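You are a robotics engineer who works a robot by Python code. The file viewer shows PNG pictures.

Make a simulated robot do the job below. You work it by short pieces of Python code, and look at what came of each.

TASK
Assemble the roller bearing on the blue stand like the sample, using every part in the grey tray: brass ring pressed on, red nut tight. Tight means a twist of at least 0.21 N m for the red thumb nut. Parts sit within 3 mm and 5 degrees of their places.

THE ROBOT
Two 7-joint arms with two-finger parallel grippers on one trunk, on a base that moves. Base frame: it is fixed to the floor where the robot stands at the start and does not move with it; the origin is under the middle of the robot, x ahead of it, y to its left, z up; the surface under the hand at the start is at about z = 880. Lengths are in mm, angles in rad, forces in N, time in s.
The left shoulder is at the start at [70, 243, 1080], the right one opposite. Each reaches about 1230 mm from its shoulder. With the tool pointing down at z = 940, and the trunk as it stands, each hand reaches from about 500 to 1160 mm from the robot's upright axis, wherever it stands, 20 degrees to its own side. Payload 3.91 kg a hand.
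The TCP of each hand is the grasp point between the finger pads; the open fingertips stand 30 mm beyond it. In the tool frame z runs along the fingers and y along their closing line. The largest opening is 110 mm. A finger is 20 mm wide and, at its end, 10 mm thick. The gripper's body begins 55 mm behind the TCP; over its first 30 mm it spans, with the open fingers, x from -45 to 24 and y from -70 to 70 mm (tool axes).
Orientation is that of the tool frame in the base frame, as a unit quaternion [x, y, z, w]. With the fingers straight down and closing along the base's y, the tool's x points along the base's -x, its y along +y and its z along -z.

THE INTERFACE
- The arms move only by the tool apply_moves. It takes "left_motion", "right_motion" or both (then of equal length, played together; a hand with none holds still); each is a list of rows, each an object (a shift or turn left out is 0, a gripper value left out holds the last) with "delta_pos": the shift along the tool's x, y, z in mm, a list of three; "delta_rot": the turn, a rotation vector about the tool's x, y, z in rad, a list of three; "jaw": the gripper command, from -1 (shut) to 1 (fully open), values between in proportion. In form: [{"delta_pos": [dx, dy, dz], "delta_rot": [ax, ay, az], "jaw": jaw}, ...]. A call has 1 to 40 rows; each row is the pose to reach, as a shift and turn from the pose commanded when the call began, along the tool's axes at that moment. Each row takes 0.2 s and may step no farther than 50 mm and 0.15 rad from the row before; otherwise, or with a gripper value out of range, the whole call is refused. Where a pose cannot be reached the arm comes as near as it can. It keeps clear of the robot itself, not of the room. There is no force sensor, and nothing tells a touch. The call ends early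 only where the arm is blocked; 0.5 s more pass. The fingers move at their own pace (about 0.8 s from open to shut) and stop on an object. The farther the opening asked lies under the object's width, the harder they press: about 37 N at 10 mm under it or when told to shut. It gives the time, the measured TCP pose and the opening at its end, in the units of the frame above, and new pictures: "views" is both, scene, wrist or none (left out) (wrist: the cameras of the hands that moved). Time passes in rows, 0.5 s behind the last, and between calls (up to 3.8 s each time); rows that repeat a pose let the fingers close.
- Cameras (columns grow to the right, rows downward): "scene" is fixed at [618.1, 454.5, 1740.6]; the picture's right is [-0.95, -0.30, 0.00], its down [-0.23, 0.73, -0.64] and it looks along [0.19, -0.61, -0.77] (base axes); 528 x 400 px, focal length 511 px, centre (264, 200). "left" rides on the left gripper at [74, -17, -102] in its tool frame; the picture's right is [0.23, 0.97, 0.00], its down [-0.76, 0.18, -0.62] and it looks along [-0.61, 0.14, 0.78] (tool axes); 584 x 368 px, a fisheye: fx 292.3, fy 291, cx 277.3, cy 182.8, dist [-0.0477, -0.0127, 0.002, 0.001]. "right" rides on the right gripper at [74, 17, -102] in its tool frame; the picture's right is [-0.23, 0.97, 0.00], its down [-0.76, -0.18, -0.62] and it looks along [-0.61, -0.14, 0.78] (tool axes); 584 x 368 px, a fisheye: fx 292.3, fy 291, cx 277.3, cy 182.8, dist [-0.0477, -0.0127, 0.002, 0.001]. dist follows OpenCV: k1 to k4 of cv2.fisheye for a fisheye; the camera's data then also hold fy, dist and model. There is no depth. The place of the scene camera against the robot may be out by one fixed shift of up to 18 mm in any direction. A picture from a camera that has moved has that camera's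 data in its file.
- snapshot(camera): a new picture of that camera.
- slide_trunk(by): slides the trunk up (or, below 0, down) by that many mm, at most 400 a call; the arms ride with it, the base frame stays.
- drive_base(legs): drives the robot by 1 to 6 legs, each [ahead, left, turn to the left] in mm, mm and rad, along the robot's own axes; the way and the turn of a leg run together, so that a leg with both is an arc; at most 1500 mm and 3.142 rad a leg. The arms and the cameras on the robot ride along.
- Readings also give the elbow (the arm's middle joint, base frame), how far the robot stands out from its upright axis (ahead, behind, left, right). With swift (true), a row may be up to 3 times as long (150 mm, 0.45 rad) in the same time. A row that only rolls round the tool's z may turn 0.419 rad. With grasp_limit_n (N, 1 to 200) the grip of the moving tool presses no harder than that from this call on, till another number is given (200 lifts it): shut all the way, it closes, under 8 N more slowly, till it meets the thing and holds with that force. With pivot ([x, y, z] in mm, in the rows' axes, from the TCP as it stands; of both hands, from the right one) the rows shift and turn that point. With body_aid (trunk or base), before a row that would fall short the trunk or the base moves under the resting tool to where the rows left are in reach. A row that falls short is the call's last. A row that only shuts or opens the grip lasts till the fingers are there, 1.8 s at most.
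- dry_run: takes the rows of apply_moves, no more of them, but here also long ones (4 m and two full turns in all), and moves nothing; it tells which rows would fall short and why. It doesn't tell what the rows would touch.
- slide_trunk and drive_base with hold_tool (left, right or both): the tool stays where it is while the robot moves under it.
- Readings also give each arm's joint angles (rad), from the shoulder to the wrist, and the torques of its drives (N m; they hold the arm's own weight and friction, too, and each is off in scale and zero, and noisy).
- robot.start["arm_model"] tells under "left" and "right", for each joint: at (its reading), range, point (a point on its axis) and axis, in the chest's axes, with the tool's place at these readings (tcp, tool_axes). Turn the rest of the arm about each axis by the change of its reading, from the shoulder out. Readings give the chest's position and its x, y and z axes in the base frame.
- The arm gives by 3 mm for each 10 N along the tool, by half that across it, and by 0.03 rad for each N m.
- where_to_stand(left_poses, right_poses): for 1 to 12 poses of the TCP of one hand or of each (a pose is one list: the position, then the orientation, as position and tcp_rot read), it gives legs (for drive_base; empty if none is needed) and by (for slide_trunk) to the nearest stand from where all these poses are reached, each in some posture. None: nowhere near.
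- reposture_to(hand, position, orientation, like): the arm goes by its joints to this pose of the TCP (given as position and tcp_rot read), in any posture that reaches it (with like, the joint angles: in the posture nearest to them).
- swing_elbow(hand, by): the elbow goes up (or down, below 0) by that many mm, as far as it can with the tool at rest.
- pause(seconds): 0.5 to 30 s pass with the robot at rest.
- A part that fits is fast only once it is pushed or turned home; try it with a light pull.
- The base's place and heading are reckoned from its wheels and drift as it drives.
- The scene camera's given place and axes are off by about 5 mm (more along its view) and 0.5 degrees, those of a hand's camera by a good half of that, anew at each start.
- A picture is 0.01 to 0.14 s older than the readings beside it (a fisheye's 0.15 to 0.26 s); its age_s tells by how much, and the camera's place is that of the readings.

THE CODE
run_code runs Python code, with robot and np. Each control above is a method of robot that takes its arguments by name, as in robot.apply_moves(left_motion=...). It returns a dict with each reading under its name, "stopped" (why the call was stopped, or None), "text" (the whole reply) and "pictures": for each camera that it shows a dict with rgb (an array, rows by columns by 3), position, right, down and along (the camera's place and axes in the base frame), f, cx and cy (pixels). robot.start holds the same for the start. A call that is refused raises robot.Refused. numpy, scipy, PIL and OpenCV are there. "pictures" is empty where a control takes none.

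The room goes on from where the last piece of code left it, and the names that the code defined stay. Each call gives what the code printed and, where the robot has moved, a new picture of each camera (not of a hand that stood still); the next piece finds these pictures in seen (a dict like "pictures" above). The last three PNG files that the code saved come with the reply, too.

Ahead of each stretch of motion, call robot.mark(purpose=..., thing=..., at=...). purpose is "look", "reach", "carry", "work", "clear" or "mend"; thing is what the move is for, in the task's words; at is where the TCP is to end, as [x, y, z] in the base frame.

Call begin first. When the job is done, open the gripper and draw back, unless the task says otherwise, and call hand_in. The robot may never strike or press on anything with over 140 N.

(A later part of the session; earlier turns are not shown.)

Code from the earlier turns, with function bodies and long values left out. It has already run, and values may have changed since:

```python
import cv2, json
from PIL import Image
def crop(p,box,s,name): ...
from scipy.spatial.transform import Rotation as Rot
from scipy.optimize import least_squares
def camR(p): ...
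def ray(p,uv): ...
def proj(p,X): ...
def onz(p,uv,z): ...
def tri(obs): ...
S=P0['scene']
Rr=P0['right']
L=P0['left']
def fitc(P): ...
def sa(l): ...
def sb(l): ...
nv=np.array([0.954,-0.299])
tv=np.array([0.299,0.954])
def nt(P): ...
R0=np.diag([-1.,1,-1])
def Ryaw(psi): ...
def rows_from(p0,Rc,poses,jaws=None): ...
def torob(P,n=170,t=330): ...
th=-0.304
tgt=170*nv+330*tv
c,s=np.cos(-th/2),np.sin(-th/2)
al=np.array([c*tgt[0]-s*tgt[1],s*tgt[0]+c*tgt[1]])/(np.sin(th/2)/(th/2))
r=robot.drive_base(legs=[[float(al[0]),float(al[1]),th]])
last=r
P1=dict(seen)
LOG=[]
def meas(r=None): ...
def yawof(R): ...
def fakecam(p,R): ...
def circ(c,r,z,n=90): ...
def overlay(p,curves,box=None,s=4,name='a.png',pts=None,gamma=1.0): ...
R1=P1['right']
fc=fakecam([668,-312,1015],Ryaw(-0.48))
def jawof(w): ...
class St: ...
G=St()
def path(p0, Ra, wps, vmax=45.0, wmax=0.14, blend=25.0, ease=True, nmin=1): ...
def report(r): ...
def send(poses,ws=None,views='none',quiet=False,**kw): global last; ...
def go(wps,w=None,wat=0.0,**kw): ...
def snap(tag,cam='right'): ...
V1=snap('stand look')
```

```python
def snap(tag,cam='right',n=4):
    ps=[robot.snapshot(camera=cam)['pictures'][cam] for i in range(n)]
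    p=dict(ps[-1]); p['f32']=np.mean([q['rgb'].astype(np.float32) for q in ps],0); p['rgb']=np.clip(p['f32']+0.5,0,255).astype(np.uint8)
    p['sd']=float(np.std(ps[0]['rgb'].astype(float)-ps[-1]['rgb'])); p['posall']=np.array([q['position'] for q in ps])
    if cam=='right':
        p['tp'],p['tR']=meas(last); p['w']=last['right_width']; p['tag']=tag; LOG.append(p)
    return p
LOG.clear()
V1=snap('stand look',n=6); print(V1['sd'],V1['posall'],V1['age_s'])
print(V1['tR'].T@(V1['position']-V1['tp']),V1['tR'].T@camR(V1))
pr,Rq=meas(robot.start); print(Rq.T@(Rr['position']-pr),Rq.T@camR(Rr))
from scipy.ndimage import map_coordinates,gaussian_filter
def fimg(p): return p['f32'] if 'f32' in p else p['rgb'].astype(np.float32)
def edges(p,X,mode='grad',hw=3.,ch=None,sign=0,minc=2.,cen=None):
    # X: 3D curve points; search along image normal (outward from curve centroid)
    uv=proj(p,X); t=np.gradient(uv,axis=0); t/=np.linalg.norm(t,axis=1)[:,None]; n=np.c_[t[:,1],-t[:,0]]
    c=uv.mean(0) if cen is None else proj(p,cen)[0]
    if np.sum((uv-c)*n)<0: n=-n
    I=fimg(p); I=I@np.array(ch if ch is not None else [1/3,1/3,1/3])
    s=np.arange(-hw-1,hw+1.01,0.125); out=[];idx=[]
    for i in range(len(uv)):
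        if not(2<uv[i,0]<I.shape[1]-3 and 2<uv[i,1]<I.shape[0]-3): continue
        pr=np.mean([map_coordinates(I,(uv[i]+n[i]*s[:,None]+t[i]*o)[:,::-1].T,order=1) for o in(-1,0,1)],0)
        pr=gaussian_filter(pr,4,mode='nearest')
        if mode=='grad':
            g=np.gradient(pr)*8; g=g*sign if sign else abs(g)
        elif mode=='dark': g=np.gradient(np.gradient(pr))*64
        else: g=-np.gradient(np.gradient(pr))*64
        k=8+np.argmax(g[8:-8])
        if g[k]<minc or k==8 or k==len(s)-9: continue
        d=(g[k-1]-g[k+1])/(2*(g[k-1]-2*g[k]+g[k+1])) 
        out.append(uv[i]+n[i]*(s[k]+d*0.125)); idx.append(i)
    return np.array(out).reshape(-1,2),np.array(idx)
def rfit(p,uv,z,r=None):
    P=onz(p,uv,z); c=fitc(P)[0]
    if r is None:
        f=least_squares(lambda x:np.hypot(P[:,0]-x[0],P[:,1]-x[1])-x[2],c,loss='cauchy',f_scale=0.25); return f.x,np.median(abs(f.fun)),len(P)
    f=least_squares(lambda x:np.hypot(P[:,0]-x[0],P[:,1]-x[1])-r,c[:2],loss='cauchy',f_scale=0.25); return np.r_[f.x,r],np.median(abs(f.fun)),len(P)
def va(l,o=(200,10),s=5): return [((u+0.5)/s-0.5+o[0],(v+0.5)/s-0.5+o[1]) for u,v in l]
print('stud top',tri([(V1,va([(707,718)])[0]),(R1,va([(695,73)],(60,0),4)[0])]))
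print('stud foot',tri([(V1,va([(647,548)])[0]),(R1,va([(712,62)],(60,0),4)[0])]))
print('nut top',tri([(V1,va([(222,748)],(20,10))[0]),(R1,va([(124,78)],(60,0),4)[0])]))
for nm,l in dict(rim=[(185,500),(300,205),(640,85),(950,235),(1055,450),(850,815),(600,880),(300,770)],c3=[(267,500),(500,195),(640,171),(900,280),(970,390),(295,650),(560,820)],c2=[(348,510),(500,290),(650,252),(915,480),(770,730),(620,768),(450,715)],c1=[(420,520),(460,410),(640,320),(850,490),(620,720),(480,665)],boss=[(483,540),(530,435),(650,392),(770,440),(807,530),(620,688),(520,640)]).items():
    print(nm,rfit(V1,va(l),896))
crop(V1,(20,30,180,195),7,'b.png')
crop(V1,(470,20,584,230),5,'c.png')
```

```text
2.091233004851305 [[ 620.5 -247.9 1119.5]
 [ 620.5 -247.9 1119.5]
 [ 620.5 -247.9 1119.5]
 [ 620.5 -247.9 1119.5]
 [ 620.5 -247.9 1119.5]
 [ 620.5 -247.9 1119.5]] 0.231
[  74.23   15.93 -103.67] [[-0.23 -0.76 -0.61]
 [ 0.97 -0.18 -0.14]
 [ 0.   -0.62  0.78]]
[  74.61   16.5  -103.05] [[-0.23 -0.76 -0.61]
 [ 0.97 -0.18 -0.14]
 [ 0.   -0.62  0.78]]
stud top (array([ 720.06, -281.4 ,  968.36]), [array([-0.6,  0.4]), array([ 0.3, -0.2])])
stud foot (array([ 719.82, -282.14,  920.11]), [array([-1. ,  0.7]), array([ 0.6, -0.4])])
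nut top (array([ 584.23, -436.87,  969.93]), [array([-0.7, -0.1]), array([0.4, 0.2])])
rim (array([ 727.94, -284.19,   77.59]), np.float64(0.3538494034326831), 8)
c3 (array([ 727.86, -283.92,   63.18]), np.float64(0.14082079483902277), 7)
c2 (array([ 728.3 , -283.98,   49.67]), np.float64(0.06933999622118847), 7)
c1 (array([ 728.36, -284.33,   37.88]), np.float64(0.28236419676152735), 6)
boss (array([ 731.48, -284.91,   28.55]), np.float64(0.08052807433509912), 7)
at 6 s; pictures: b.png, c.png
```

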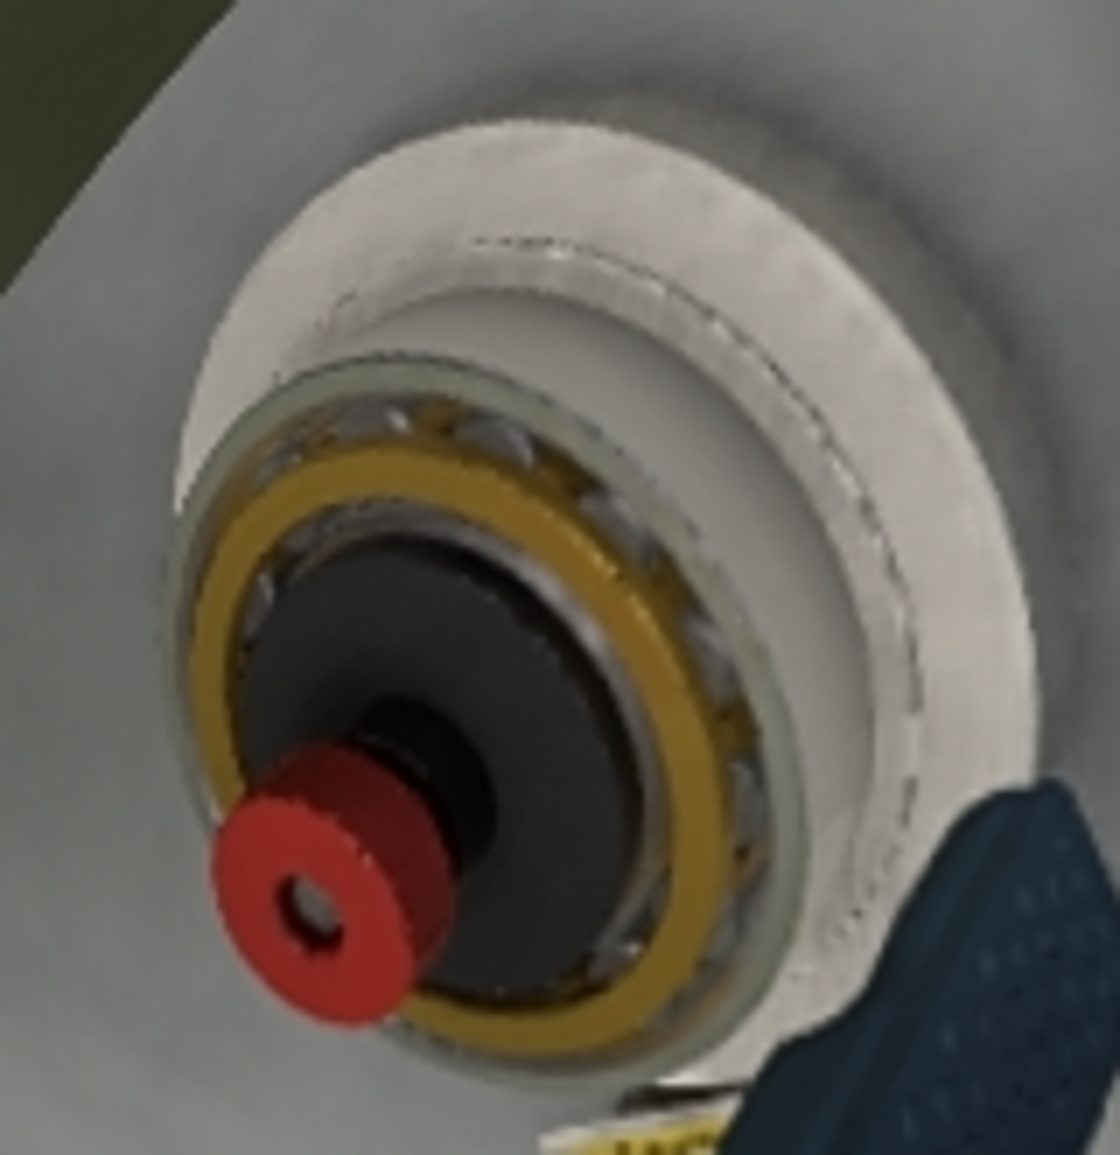

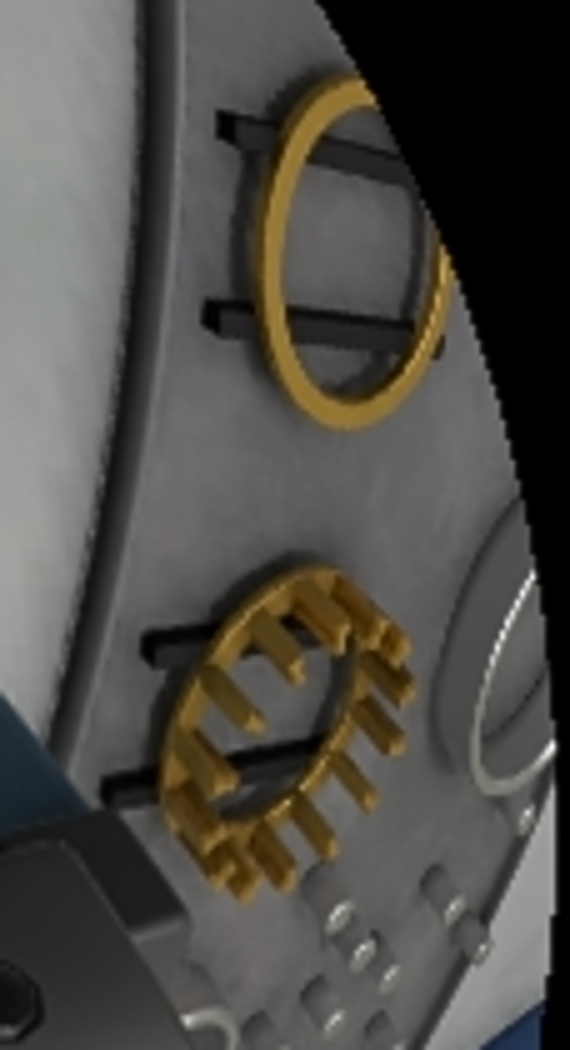

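```python
print(R1['position'],R1['age_s'],camR(R1))
print(robot.snapshot(camera='right').keys(), robot.dry_run(right_motion=[{'delta_pos':[0,0,0]}]).keys())
S1=snap('s','scene',n=8); L1=snap('l','left',n=8)
blue=[-0.5,0,0.5]
def fitring(p,c,r,z,mode='grad',ch=None,sign=0,arc=(0,360),hw=3,it=3,rfix=False,minc=2,n=120):
    a=np.radians(np.linspace(arc[0],arc[1],n)); c=np.array(c[:2],float)
    for i in range(it):
        X=np.c_[c[0]+r*np.cos(a),c[1]+r*np.sin(a),np.full(n,z)]
        uv,idx=edges(p,X,mode,hw=max(hw/(1+i),1.2),ch=ch,sign=sign,minc=minc,cen=[c[0],c[1],z])
        f=rfit(p,uv,z,r if rfix else None); c=f[0][:2]; r=f[0][2]
    return f,uv
for nm,p,c in(('Rr',Rr,(734,-276)),('R1',R1,(720,-285)),('V1',V1,(731,-285)),('S',S,(727,-277)),('L',L,(736,-277))):
    f,uv=fitring(p,c,27.5,900,ch=blue,sign=1,hw=4); print(nm,'boss',f)
    g,uv2=fitring(p,f[0],75,896,ch=blue,sign=-1,hw=5); print(nm,'rim',g)
print(np.array(robot.start['right_position']),P1['left']['position'],L1['position'])
```

```text
[ 720.7 -220.7 1325.4] 0.226 [[ 0.52  0.67  0.53]
 [ 0.86 -0.4  -0.32]
 [-0.    0.62 -0.79]]
dict_keys(['stopped', 'text', 'taken', 'pictures']) dict_keys(['stopped', 'text', 'every row is in reach', 'pictures'])
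Rr boss (array([ 732.58, -278.51,   27.59]), np.float64(0.14824005315255206), 120)
Rr rim (array([ 730.89, -278.99,   76.29]), np.float64(0.07540654929278645), 120)
R1 boss (array([ 719.37, -284.73,   27.58]), np.float64(0.10941974789980691), 91)
R1 rim (array([ 719.15, -284.07,   76.51]), np.float64(0.09241461563659925), 71)
V1 boss (array([ 728.45, -284.07,   29.15]), np.float64(0.212323071331042), 113)
V1 rim (array([ 726.37, -283.43,   78.48]), np.float64(0.09399770321589074), 109)
S boss (array([ 728.31, -276.75,   27.27]), np.float64(0.5212674345643684), 120)
S rim (array([ 727.69, -274.05,   75.48]), np.float64(0.2996112614898223), 120)
L boss (array([ 738.37, -283.17,   27.5 ]), np.float64(0.7634105163732929), 118)
L rim (array([ 737.13, -281.3 ,   74.96]), np.float64(0.3372276558244778), 120)
[ 664.  -336.  1222.4] [ 820.2  338.6 1334.3] [ 819.7  338.3 1335.8]
at 6 s; pictures: scene
```

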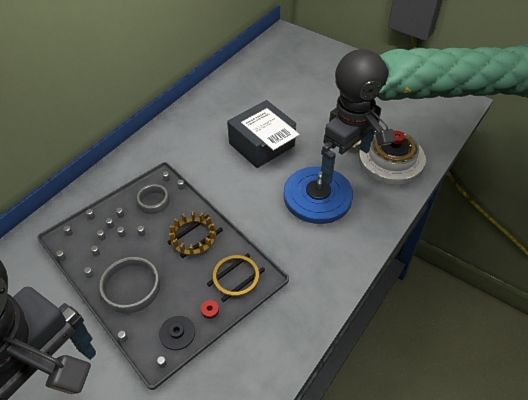

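```python
tc=dict(Rr); tc['position']=np.array([74,17,-102.]); M=Rq.T@camR(Rr); print(np.round(M,4))
np.set_printoptions(precision=3)
print(V1['tR'].T@camR(V1)); print(M); print(meas(r)[1].T@camR(R1), meas(r)[1].T@(R1['position']-meas(r)[0])) if 'right_position' in r else None
np.set_printoptions(precision=2)
tc['right'],tc['down'],tc['along']=M.T; tc['rgb']=V1['rgb']
def fing(sg,w=110):
    y=sg*w/2; l=np.linspace(0,1,25)[:,None]
    A=np.array([10,y,30]);B=np.array([-10,y,30]);A2=np.array([10,y,-50]);B2=np.array([-10,y,-50]);A3=np.array([10,y+sg*10,30])
    return np.vstack([A+(B-A)*l,A+(A2-A)*l,B+(B2-B)*l,A+(A3-A)*l[::3]])
overlay(tc,[fing(1)],(370,80,500,215),8,'a.png',gamma=0.55)
overlay(tc,[fing(-1)],(85,125,205,255),8,'b.png',gamma=0.55)
```

```text
[[-0.23 -0.76 -0.61]
 [ 0.97 -0.18 -0.14]
 [ 0.   -0.62  0.78]]
[[-0.228 -0.762 -0.607]
 [ 0.974 -0.176 -0.144]
 [ 0.002 -0.624  0.782]]
[[-0.228 -0.761 -0.607]
 [ 0.974 -0.177 -0.143]
 [ 0.001 -0.623  0.782]]
[[-0.226 -0.764 -0.605]
 [ 0.974 -0.177 -0.141]
 [ 0.001 -0.621  0.784]] [  72.897   16.053 -103.661]
at 6 s; pictures: a.png, b.png
```

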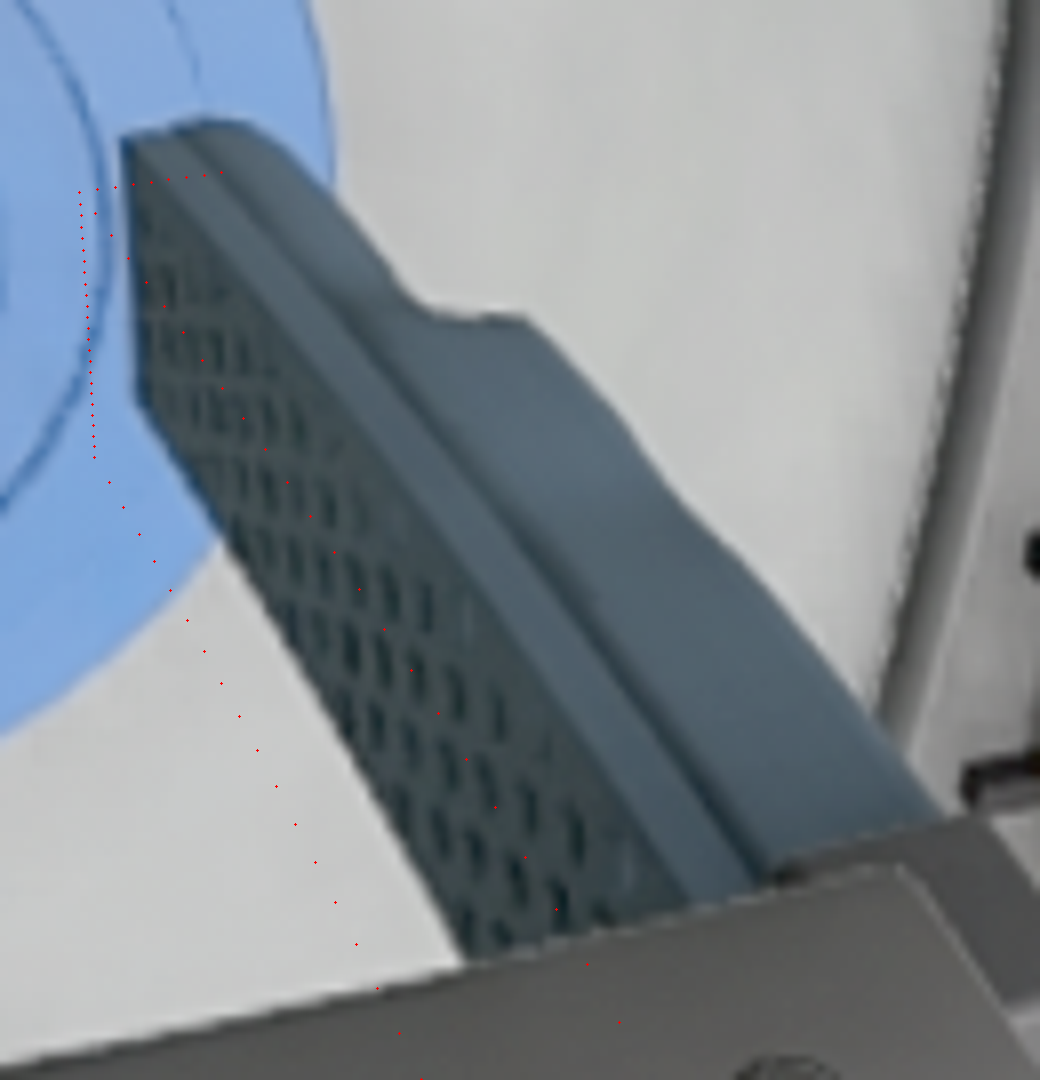

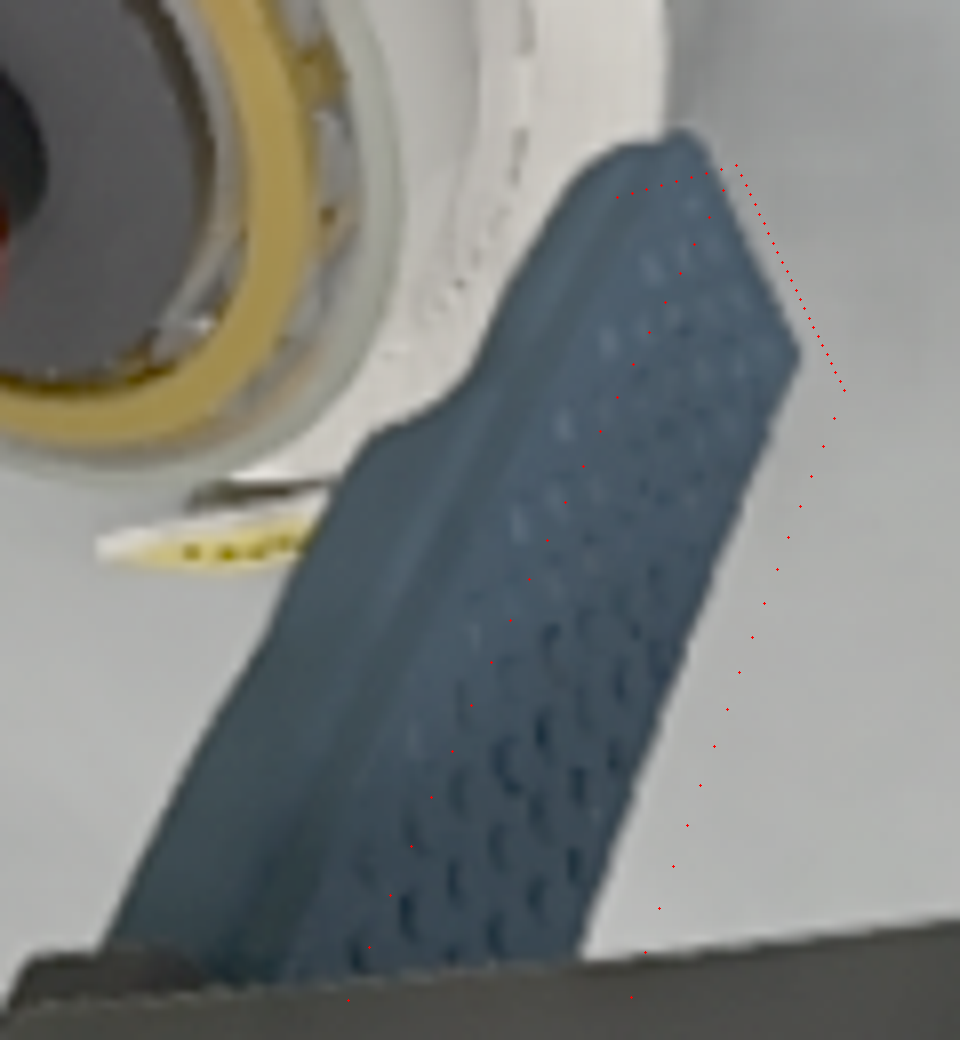

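```python
G.p,G.R=G.p+np.array([0.5,0.3,3.5]),G.R
robot.mark(purpose='reach',thing='inner ring',at=[1050,-155,930])
go([([925,-105,995],-0.31)],w=86,views='wrist')
pw=last['pictures']['right']; tp,tR=meas(); print(tR.T@(pw['position']-tp),pw['position'])
V2=snap('over cage',n=6); print(V2['position'])
overlay(V2,[],(190,0,400,190),6,'a.png')
```

```text
t 8.2 stopped None pos [ 924.7 -105.2  993.7] err [-0.3 -0.2 -1.3] yaw -0.307 rot err mrad [0.6 4.  2.7] w 86.1
   q [1.759, 0.738, -1.602, 1.855, -1.415, 1.621, -2.028] tau [49.76, -5.91, 15.22, -3.2, 0.35, 0.09, 0.11] chest z 1079.7
[  73.81   17.67 -103.62] [ 860.1  -66.1 1097.6]
[ 860.1  -66.1 1097.6]
at 8 s; pictures: scene, right, a.png
```

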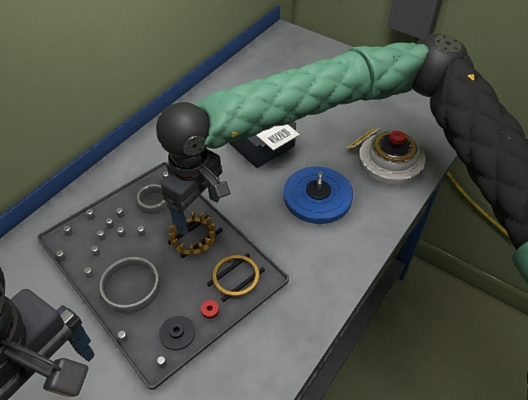

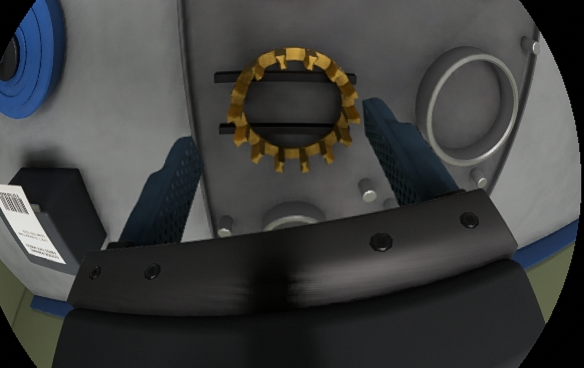

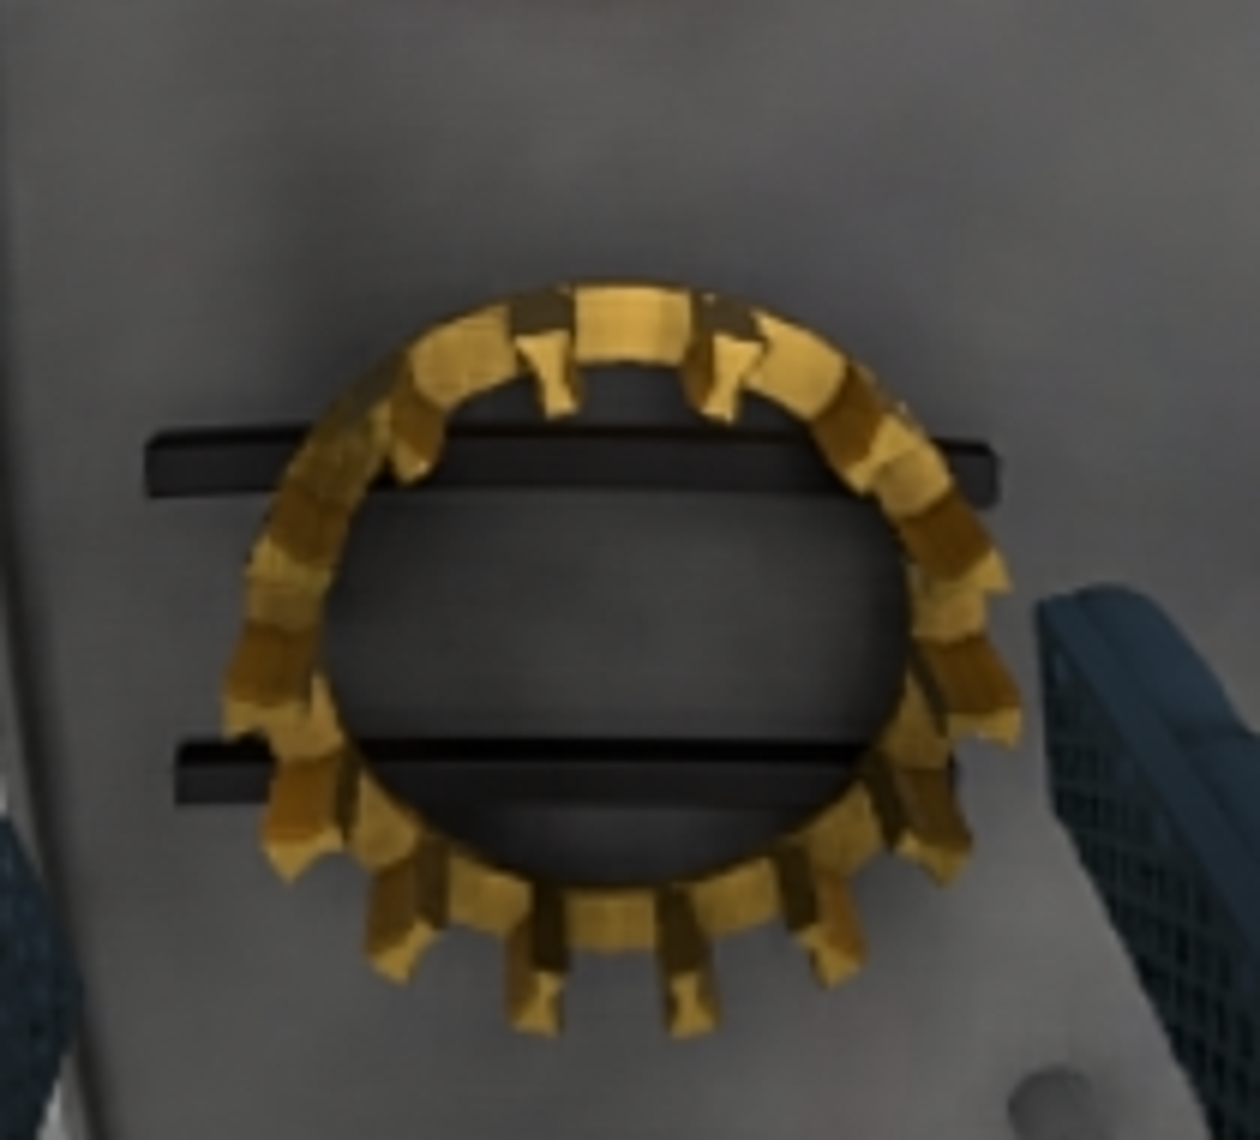

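```python
C0=np.array([73.9,16.6,-103.3]); 
Mn=Rot.from_matrix(np.array([V1['tR'].T@camR(V1),V2['tR'].T@camR(V2),M])).mean().as_matrix()
def toolcam(x,img=None):
    d={k:Rr[k] for k in('f','fy','cx','cy','dist','model')}
    d['position']=C0+x[:3]; Mx=Rot.from_rotvec(x[3:6]).as_matrix()@Mn
    d['right'],d['down'],d['along']=Mx.T
    if img is not None:
        d['rgb']=img['rgb']; d['f32']=fimg(img)
    return d
def line_pts(p,a,b,n=25,hw=2.0,ch=None,minc=1.0,sign=0):
    a=np.array(a,float);b=np.array(b,float);t=(b-a)/np.linalg.norm(b-a);nn=np.array([t[1],-t[0]])
    I=fimg(p)@np.array(ch if ch is not None else [1/3,1/3,1/3]); s=np.arange(-hw-1,hw+1.01,0.125); out=[]
    for f in np.linspace(0,1,n):
        c=a+(b-a)*f
        pr=np.mean([map_coordinates(I,(c+nn*s[:,None]+t*o)[:,::-1].T,order=1) for o in(-1,0,1)],0)
        g=np.gradient(gaussian_filter(pr,4,mode='nearest'))*8; g=g*sign if sign else abs(g)
        k=8+np.argmax(g[8:-8])
        if g[k]<minc or k==8 or k==len(s)-9: continue
        d=(g[k-1]-g[k+1])/(2*(g[k-1]-2*g[k]+g[k+1])); out.append(c+nn*(s[k]+d*0.125))
    return np.array(out).reshape(-1,2)
overlay(V2,[],(350,85,470,215),8,'a.png',gamma=0.5)
overlay(V2,[],(110,125,220,255),8,'b.png',gamma=0.5)
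overlay(V2,[],(400,25,560,200),6,'c.png',gamma=0.8)
```

```text
at 8 s; pictures: a.png, b.png, c.png
```

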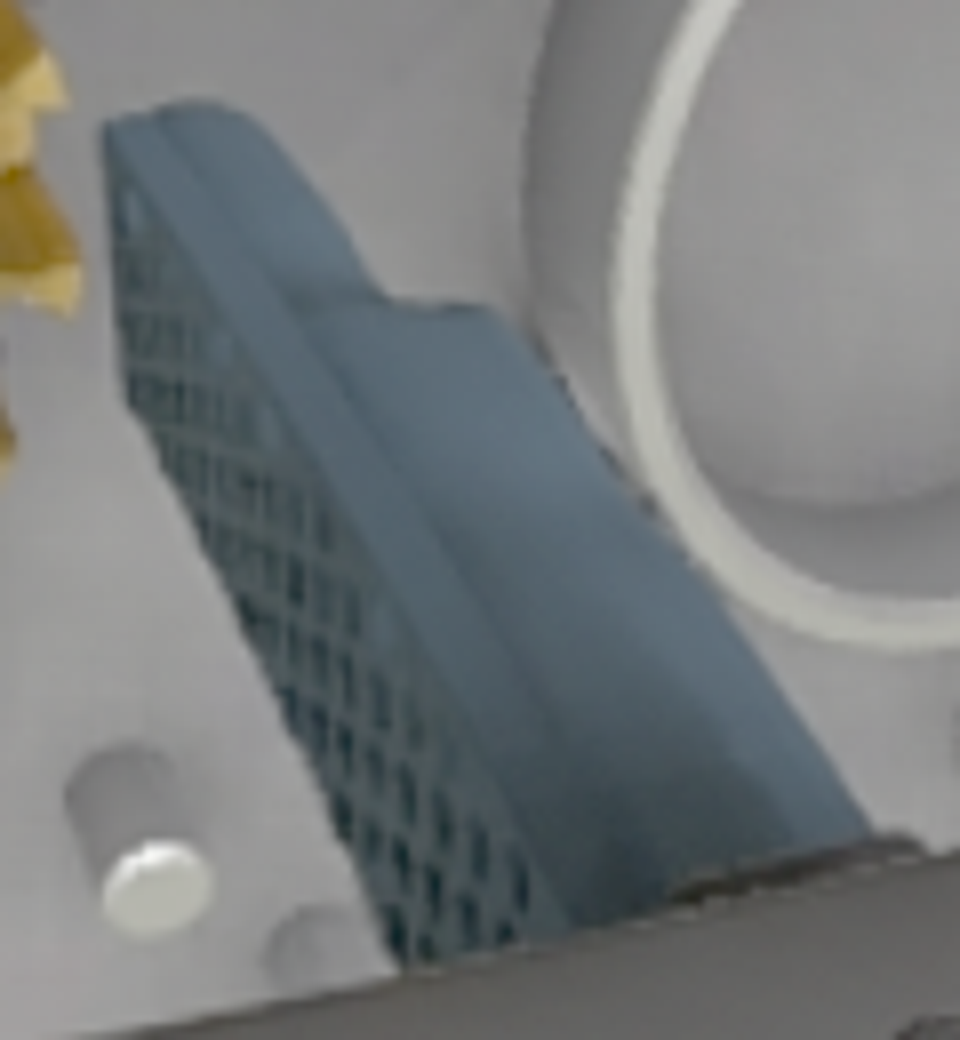

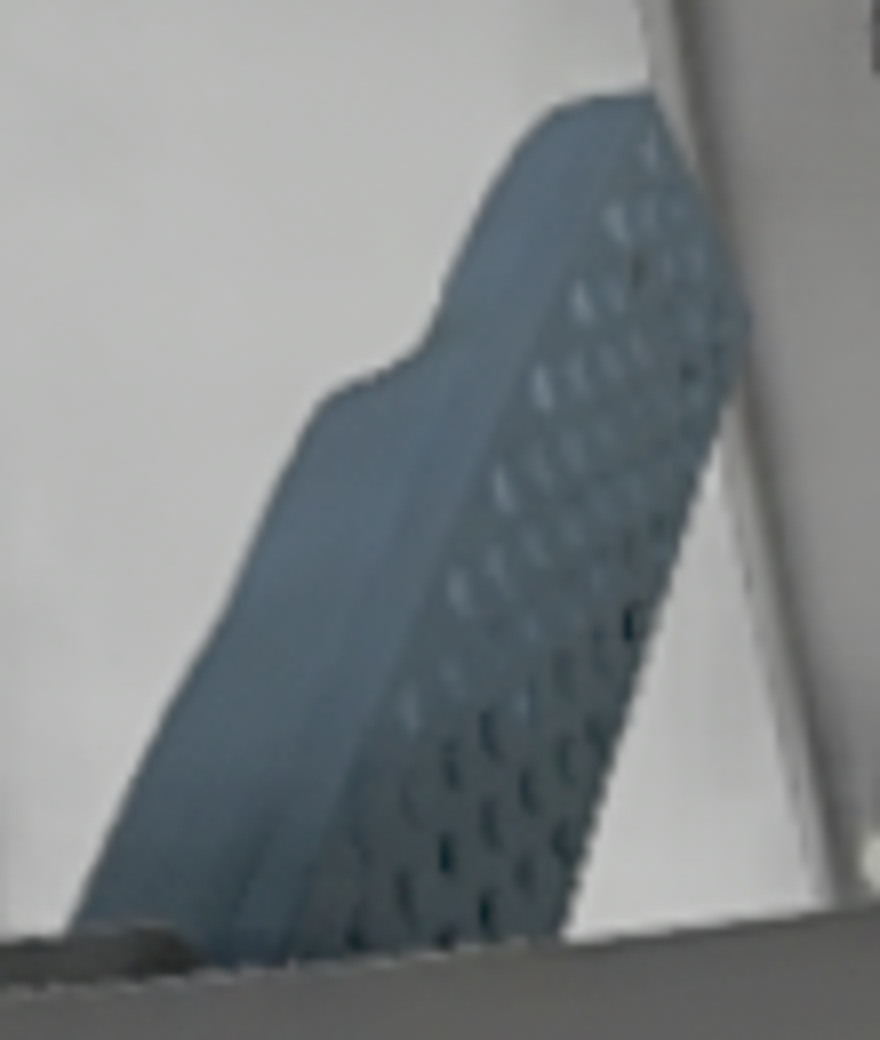

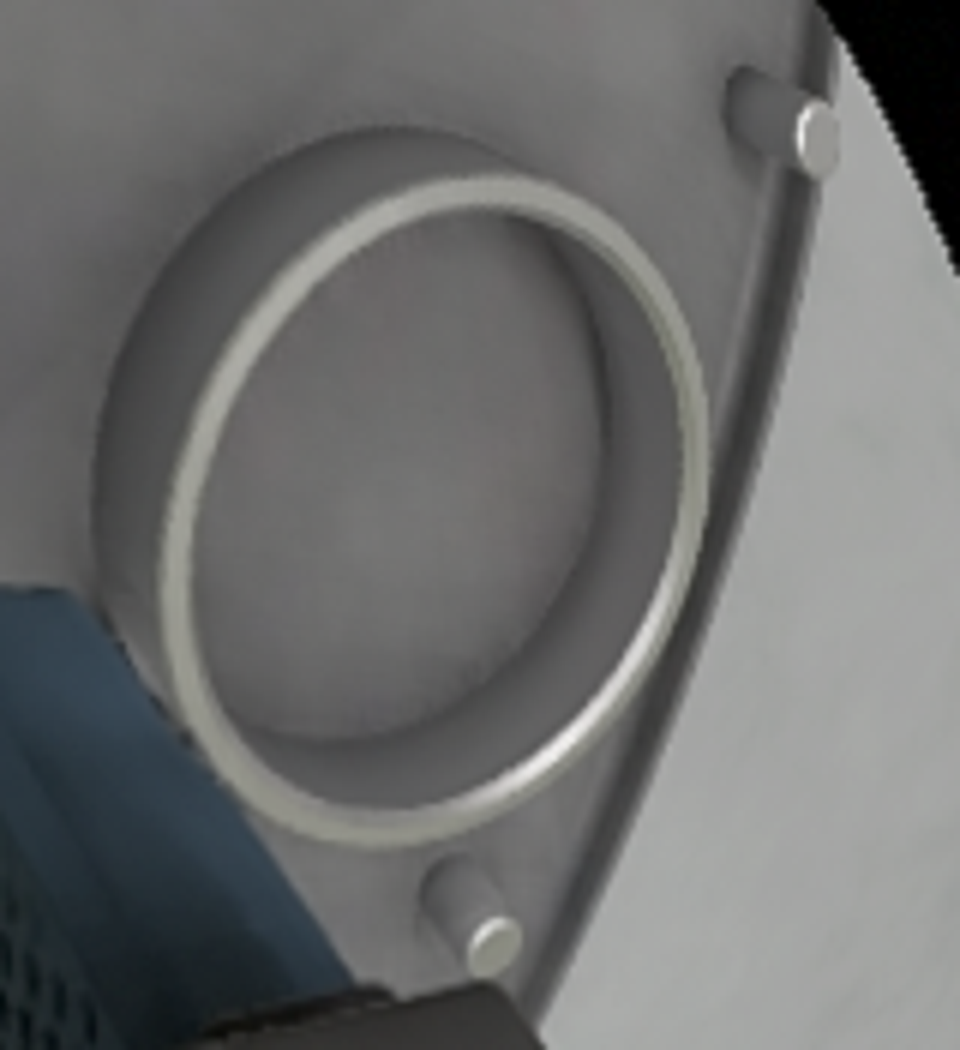

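```python
def px(o,s,l): return [np.array(q) for q in va(l,o,s)]
FE=[] # (w,side,kind,uv)
def addf(p,w,sg,o,s,tipn,tipf,basef,basen):
    tn,tf,bf,bn=px(o,s,[tipn,tipf,basef,basen])
    lerp=lambda a,b,f:a+(b-a)*f
    FE.append((w,sg,'tip',line_pts(p,lerp(tn,tf,.15),lerp(tn,tf,.85),15)))
    FE.append((w,sg,'far',line_pts(p,lerp(tf,bf,.06),lerp(tf,bf,.92),25,hw=2.5)))
    if sg>0: FE.append((w,sg,'near',line_pts(p,lerp(tn,bn,.06),lerp(tn,bn,.7),25,hw=2)))
addf(V1,110.1,1,(370,80),8,(122,140),(137,400),(467,958),(695,895))
addf(R1,110.1,-1,(85,125),8,(692,135),(800,355),(580,958),(290,960))
addf(V2,86.1,1,(350,85),8,(103,128),(123,397),(400,967),(580,925))
addf(V2,86.1,-1,(110,125),8,(652,92),(752,325),(563,935),(290,955))
print([(f[1],f[2],len(f[3])) for f in FE])
def fres(x,e,hw,zt=30.):
    c=toolcam(x); out=[]
    for w,sg,kind,uv in FE:
        y=sg*(w/2+e)
        if kind=='tip': A=np.array([0,y,zt]);D=np.array([1.,0,0])
        elif kind=='far': A=np.array([-hw,y,0]);D=np.array([0,0,1.])
        else: A=np.array([hw,y,0]);D=np.array([0,0,1.])
        n=np.cross(A-c['position'],D);n/=np.linalg.norm(n)
        out.append(ray(c,uv)@n*292)
    return out
for fixe in(None,0):
    f=least_squares(lambda x:np.r_[np.concatenate(fres(x[:6],x[6] if fixe is None else 0,x[7]))/0.5,x[:3]/5,x[3:6]/0.006,(x[7]-10)/0.5,x[6]/3],np.r_[np.zeros(7),10],loss='soft_l1')
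    print(f.x[:3],f.x[3:6]*1000,f.x[6:],f.cost,[round(float(np.mean(q)),2) for q in fres(f.x[:6],f.x[6] if fixe is None else 0,f.x[7])])
    print(' sd',np.sqrt(np.diag(np.linalg.inv(f.jac.T@f.jac)))*[1,1,1,1e3,1e3,1e3,1,1], 'along',Mn[:,2]@f.x[:3])
```

```text
[(1, 'tip', 15), (1, 'far', 25), (1, 'near', 9), (-1, 'tip', 15), (-1, 'far', 25), (1, 'tip', 15), (1, 'far', 25), (1, 'near', 24), (-1, 'tip', 9), (-1, 'far', 25)]
[-5.46 -1.47  5.22] [-3.76 -3.73 -1.5 ] [0.66 9.91] 23.773716522866437 [0.1, -0.01, -0.02, 0.01, 0.02, -0.1, 0.0, 0.01, -0.12, 0.01]
 sd [0.36 0.32 0.5  1.26 2.63 1.81 0.19 0.07] along 7.60337494496971
[-6.29 -2.03  6.78] [-4.89 -3.72 -3.88] [0.   9.78] 29.85554115157987 [-0.05, -0.11, -0.17, 0.01, 0.17, 0.02, 0.15, 0.08, -0.4, -0.16]
 sd [0.29 0.29 0.21 1.28 2.8  1.78 3.   0.06] along 9.411681589520121
at 8 s; pictures: none, as the robot has not moved
```

```python
XC=np.array([-5.5,-1.5,5.3,-0.0038,-0.0037,-0.0015])
def toolpose(p):
    Rc_=Rot.from_matrix(camR(p)@Mn.T).as_matrix(); pc=p['position']-Rc_@C0
    if 'tp' in p:
        Rm=Rot.from_matrix(np.array([Rc_,p['tR']])).mean().as_matrix()
        return (p['position']-Rm@C0+p['tp'])/2,Rm
    return pc,Rc_
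def posecam(tp,tR,img=None,x=None):
    x=XC if x is None else x
    c=toolcam(x,img); Mx=tR@camR(c); c['position']=tp+tR@c['position']; c['right'],c['down'],c['along']=Mx.T; c['tp']=tp;c['tR']=tR
    return c
def real(p,x=None,d=None):
    if '_tp' not in p: p['_tp']=toolpose(p)
    tp,tR=p['_tp']
    if d is not None: tp=tp+d[:3]; tR=Rot.from_rotvec(d[3:]).as_matrix()@tR
    return posecam(tp,tR,p,x)
R1['tp'],R1['tR']=np.array([784.9,-258.4,1221.6]),Rot.from_quat([0.156,0.988,0,-0.001]).as_matrix()
r1,v1,v2=real(R1),real(V1),real(V2)
print('stud top',tri([(v1,va([(707,718)])[0]),(r1,va([(695,73)],(60,0),4)[0])]))
print('roller a',tri([(v2,va([(818,138)],(400,25),6)[0]),(r1,va([(859,282)],(340,0),5)[0])]))
print('roller b',tri([(v2,va([(494,946)],(400,25),6)[0]),(r1,va([(738,623)],(340,0),5)[0])]))
print('roller c',tri([(v2,(225.5,233.5)),(r1,va([(129,731)],(340,0),5)[0])]))
for z in (896,900,904,908):
    print(z,'outer v2',rfit(v2,va([(160,580),(290,270),(480,172),(620,240),(708,450),(600,720),(390,847),(230,780)],(400,25),6),z)[0],
      'r1',rfit(r1,va([(610,460),(650,345),(730,302),(795,345),(818,420),(780,530),(700,571),(635,540)],(340,0),5),z)[0])
for z in (896,900,904,908):
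    a=fitring(v1,(729,-286),47,z,'dark',arc=(0,360),hw=4,minc=1); b=fitring(r1,(724,-288),46,z,'dark',hw=3,minc=1)
    print(z,'c2',a[0],b[0])
```

```text
stud top (array([ 726.59, -284.31,  961.54]), [array([ 0.1, -0.1]), array([-0.1,  0. ])])
roller a (array([982.66, 144.73, 893.95]), [array([-0.6, -1.4]), array([0.3, 0.7])])
roller b (array([1084.88,   28.91,  916.58]), [array([-0.2, -0. ]), array([0.1, 0. ])])
roller c (array([1020.02, -220.89,  904.08]), [array([-1. , -1.6]), array([0.6, 0.9])])
896 outer v2 [1021.59   43.02   55.81] r1 [1019.03   46.7    56.52]
900 outer v2 [1018.39   40.72   54.68] r1 [1016.26   44.15   55.99]
904 outer v2 [1015.19   38.42   53.54] r1 [1013.48   41.6    55.45]
908 outer v2 [1011.99   36.12   52.4 ] r1 [1010.71   39.05   54.92]
896 c2 (array([ 731.36, -285.98,   48.51]), np.float64(0.15224656521267477), 120) (array([ 726.5 , -285.94,   47.36]), np.float64(0.12129317369682724), 77)
900 c2 (array([ 729.4 , -285.35,   47.62]), np.float64(0.1497554095854703), 120) (array([ 726.49, -285.35,   46.91]), np.float64(0.12026331542643476), 77)
904 c2 (array([ 727.45, -284.72,   46.73]), np.float64(0.1469390455502051), 120) (array([ 726.48, -284.76,   46.47]), np.float64(0.11925533010376199), 77)
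908 c2 (array([ 725.5 , -284.08,   45.84]), np.float64(0.14325131701939853), 120) (array([ 726.46, -284.17,   46.02]), np.float64(0.11807275092584746), 77)
at 8 s; pictures: none, as the robot has not moved
```

```python
go([([1062,-165,968],-0.31)],w=78)
V3=snap('over inner',n=6); v3=real(V3)
overlay(V3,[],(130,0,470,250),4,'a.png',gamma=0.8)
```

```text
t 9.7 stopped None pos [1057.9 -166.   965.6] err [-4.1 -1.  -2.4] yaw -0.307 rot err mrad [0.3 2.  2.7] w 77.9
   q [1.703, 0.602, -1.618, 1.464, -1.47, 1.604, -2.285] tau [58.75, -1.43, 13.43, -2.11, 0.2, 0.13, 0.26] chest z 1080.5
at 10 s; pictures: scene, right, a.png
```

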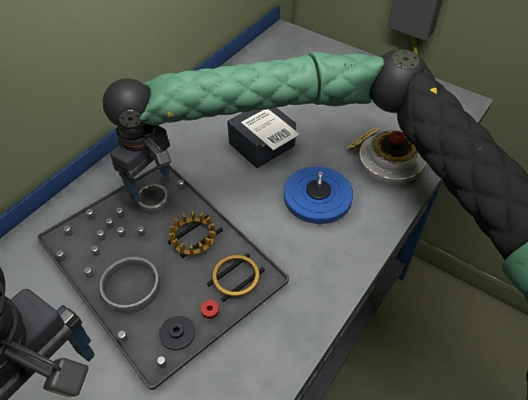

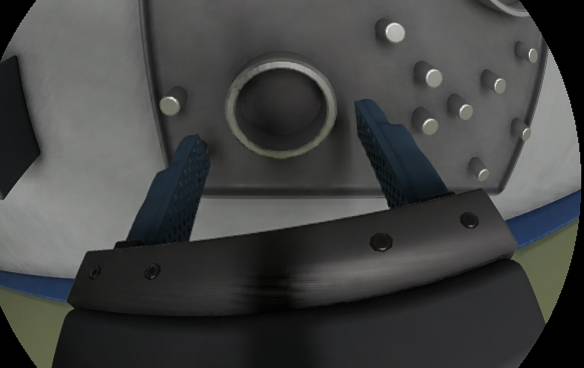

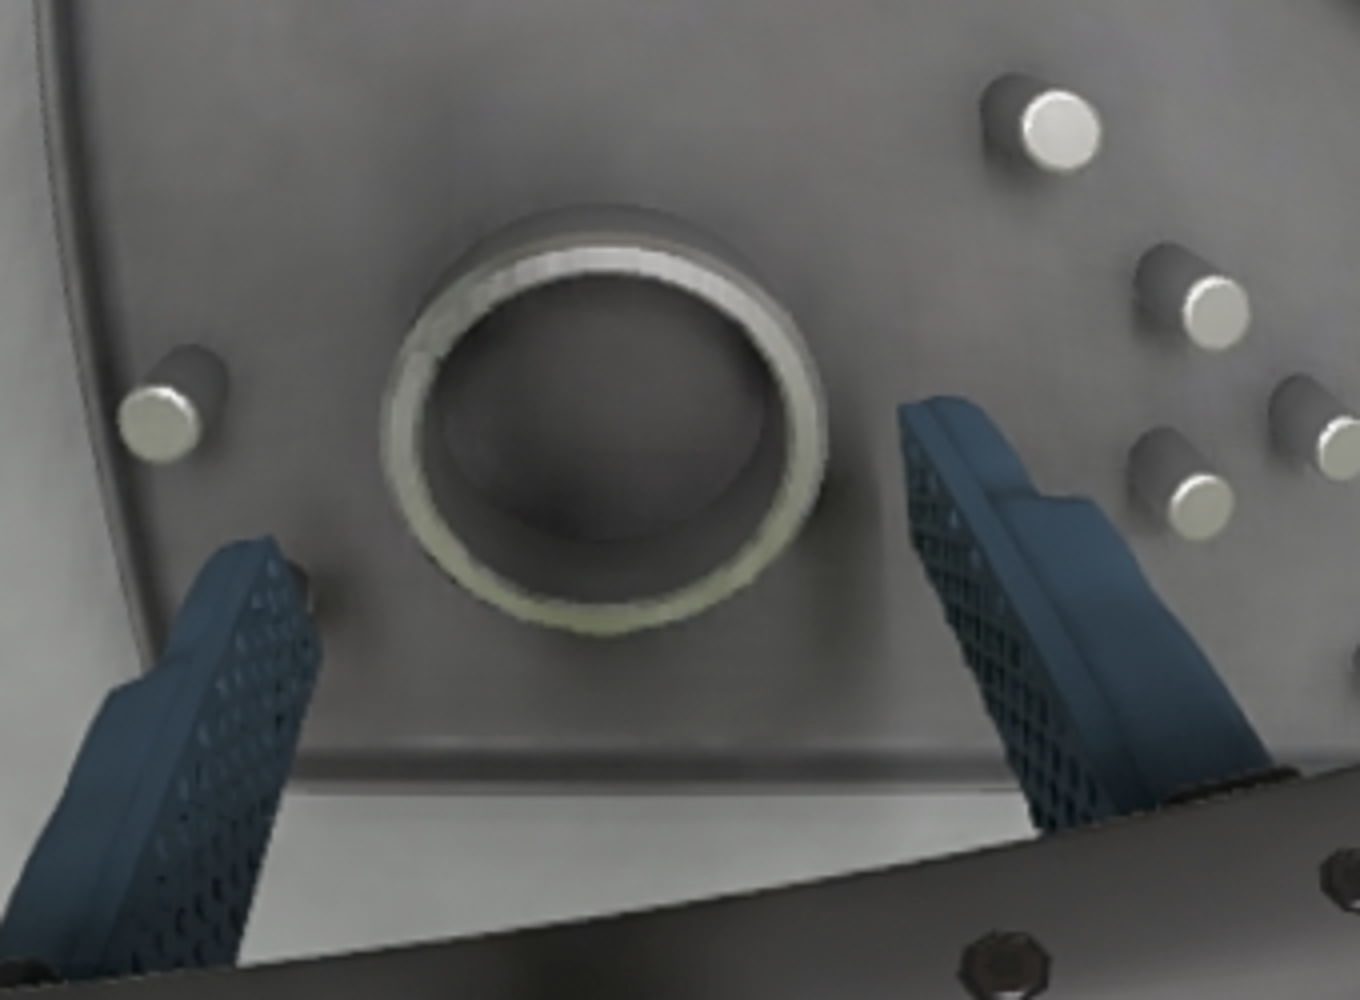

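```python
print(V3['position']-Rot.from_matrix(camR(V3)@Mn.T).as_matrix()@C0, V3['tp'])
o3=(130,0)
for a,b in(((va([(157,887)],(350,85),8)[0]),(1061,130)),((225.5,233.5),(159,425)),(va([(494,946)],(400,25),6)[0],None)):
    bb=va([b],o3,4)[0] if b else (532.5,54.5)
    print(tri([(v2,a),(v3,bb)]))
for z in(900,905,910):
    print(z,'in top outer',fitring(v3,onz(v3,(281,109),z)[0],32,z,sign=-1,hw=4)[0],'inner',fitring(v3,onz(v3,(281,109),z)[0],26.5,z,sign=1,hw=3)[0])
    print('  roller',fitring(v3,onz(v3,va([(1061,130)],o3,4)[0],z)[0],6,z,sign=-1,hw=3,n=40)[0])
for z in(880,884,888):
    print(z,'in bottom inner',rfit(v3,va([(441,420),(470,490),(530,530),(600,541),(690,518),(745,465),(765,400)],o3,4),z),'outer',rfit(v3,va([(480,240),(540,212),(600,202),(680,213),(750,257)],o3,4),z,33))
    print(' roller foot',rfit(v3,va([(980,120),(990,85),(1020,73),(1048,83),(992,152)],o3,4),z))
overlay(V3,[],(365,5,485,145),8,'a.png',gamma=0.8)
overlay(V3,[],(215,40,350,170),8,'b.png',gamma=0.7)
```

```text
[1060.04 -165.42  965.33] [1057.9 -166.   965.6]
(array([1048.31,  -82.43,  903.63]), [array([0.3, 0.1]), array([-0.5, -0.1])])
(array([1021.54, -220.67,  905.08]), [array([ 0., -0.]), array([-0.,  0.])])
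(array([1100.07,   35.86,  904.44]), [array([-0.2, -0.1]), array([0.2, 0.1])])
900 in top outer (array([1064.67, -166.87,   33.19]), np.float64(0.08410358592415434), 108) inner (array([1064.08, -166.4 ,   28.68]), np.float64(0.11085806837624901), 106)
  roller (array([1049.56,  -81.06,    6.17]), np.float64(0.053904441289449156), 40)
905 in top outer (array([1062.65, -165.77,   32.18]), np.float64(0.08190250759605533), 108) inner (array([1062.08, -165.31,   27.8 ]), np.float64(0.10796045736052662), 107)
  roller (array([1048.  ,  -82.58,    5.98]), np.float64(0.052512025911585436), 40)
910 in top outer (array([1059.59, -164.01,   32.24]), np.float64(0.13342217775443288), 119) inner (array([1060.08, -164.22,   26.93]), np.float64(0.1062193993381193), 107)
  roller (array([1046.44,  -84.1 ,    5.79]), np.float64(0.05109991088876242), 40)
880 in bottom inner (array([1063.62, -167.02,   28.23]), np.float64(0.0858410225976165), 7) outer (array([1062.56, -164.73,   33.  ]), np.float64(0.08829804694997989), 5)
 roller foot (array([1051.69,  -80.49,    8.19]), np.float64(0.0661300159283158), 5)
884 in bottom inner (array([1062.2 , -166.23,   27.61]), np.float64(0.08400210951709397), 7) outer (array([1061.71, -164.57,   33.  ]), np.float64(0.14899133431211453), 5)
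 roller foot (array([1050.53,  -81.58,    8.01]), np.float64(0.06705575809175812), 5)
888 in bottom inner (array([1060.79, -165.45,   27.  ]), np.float64(0.0821350921121855), 7) outer (array([1060.96, -164.34,   33.  ]), np.float64(0.07477392931687632), 5)
 roller foot (array([1049.38,  -82.68,    7.83]), np.float64(0.06800025162646683), 5)
at 10 s; pictures: a.png, b.png
```

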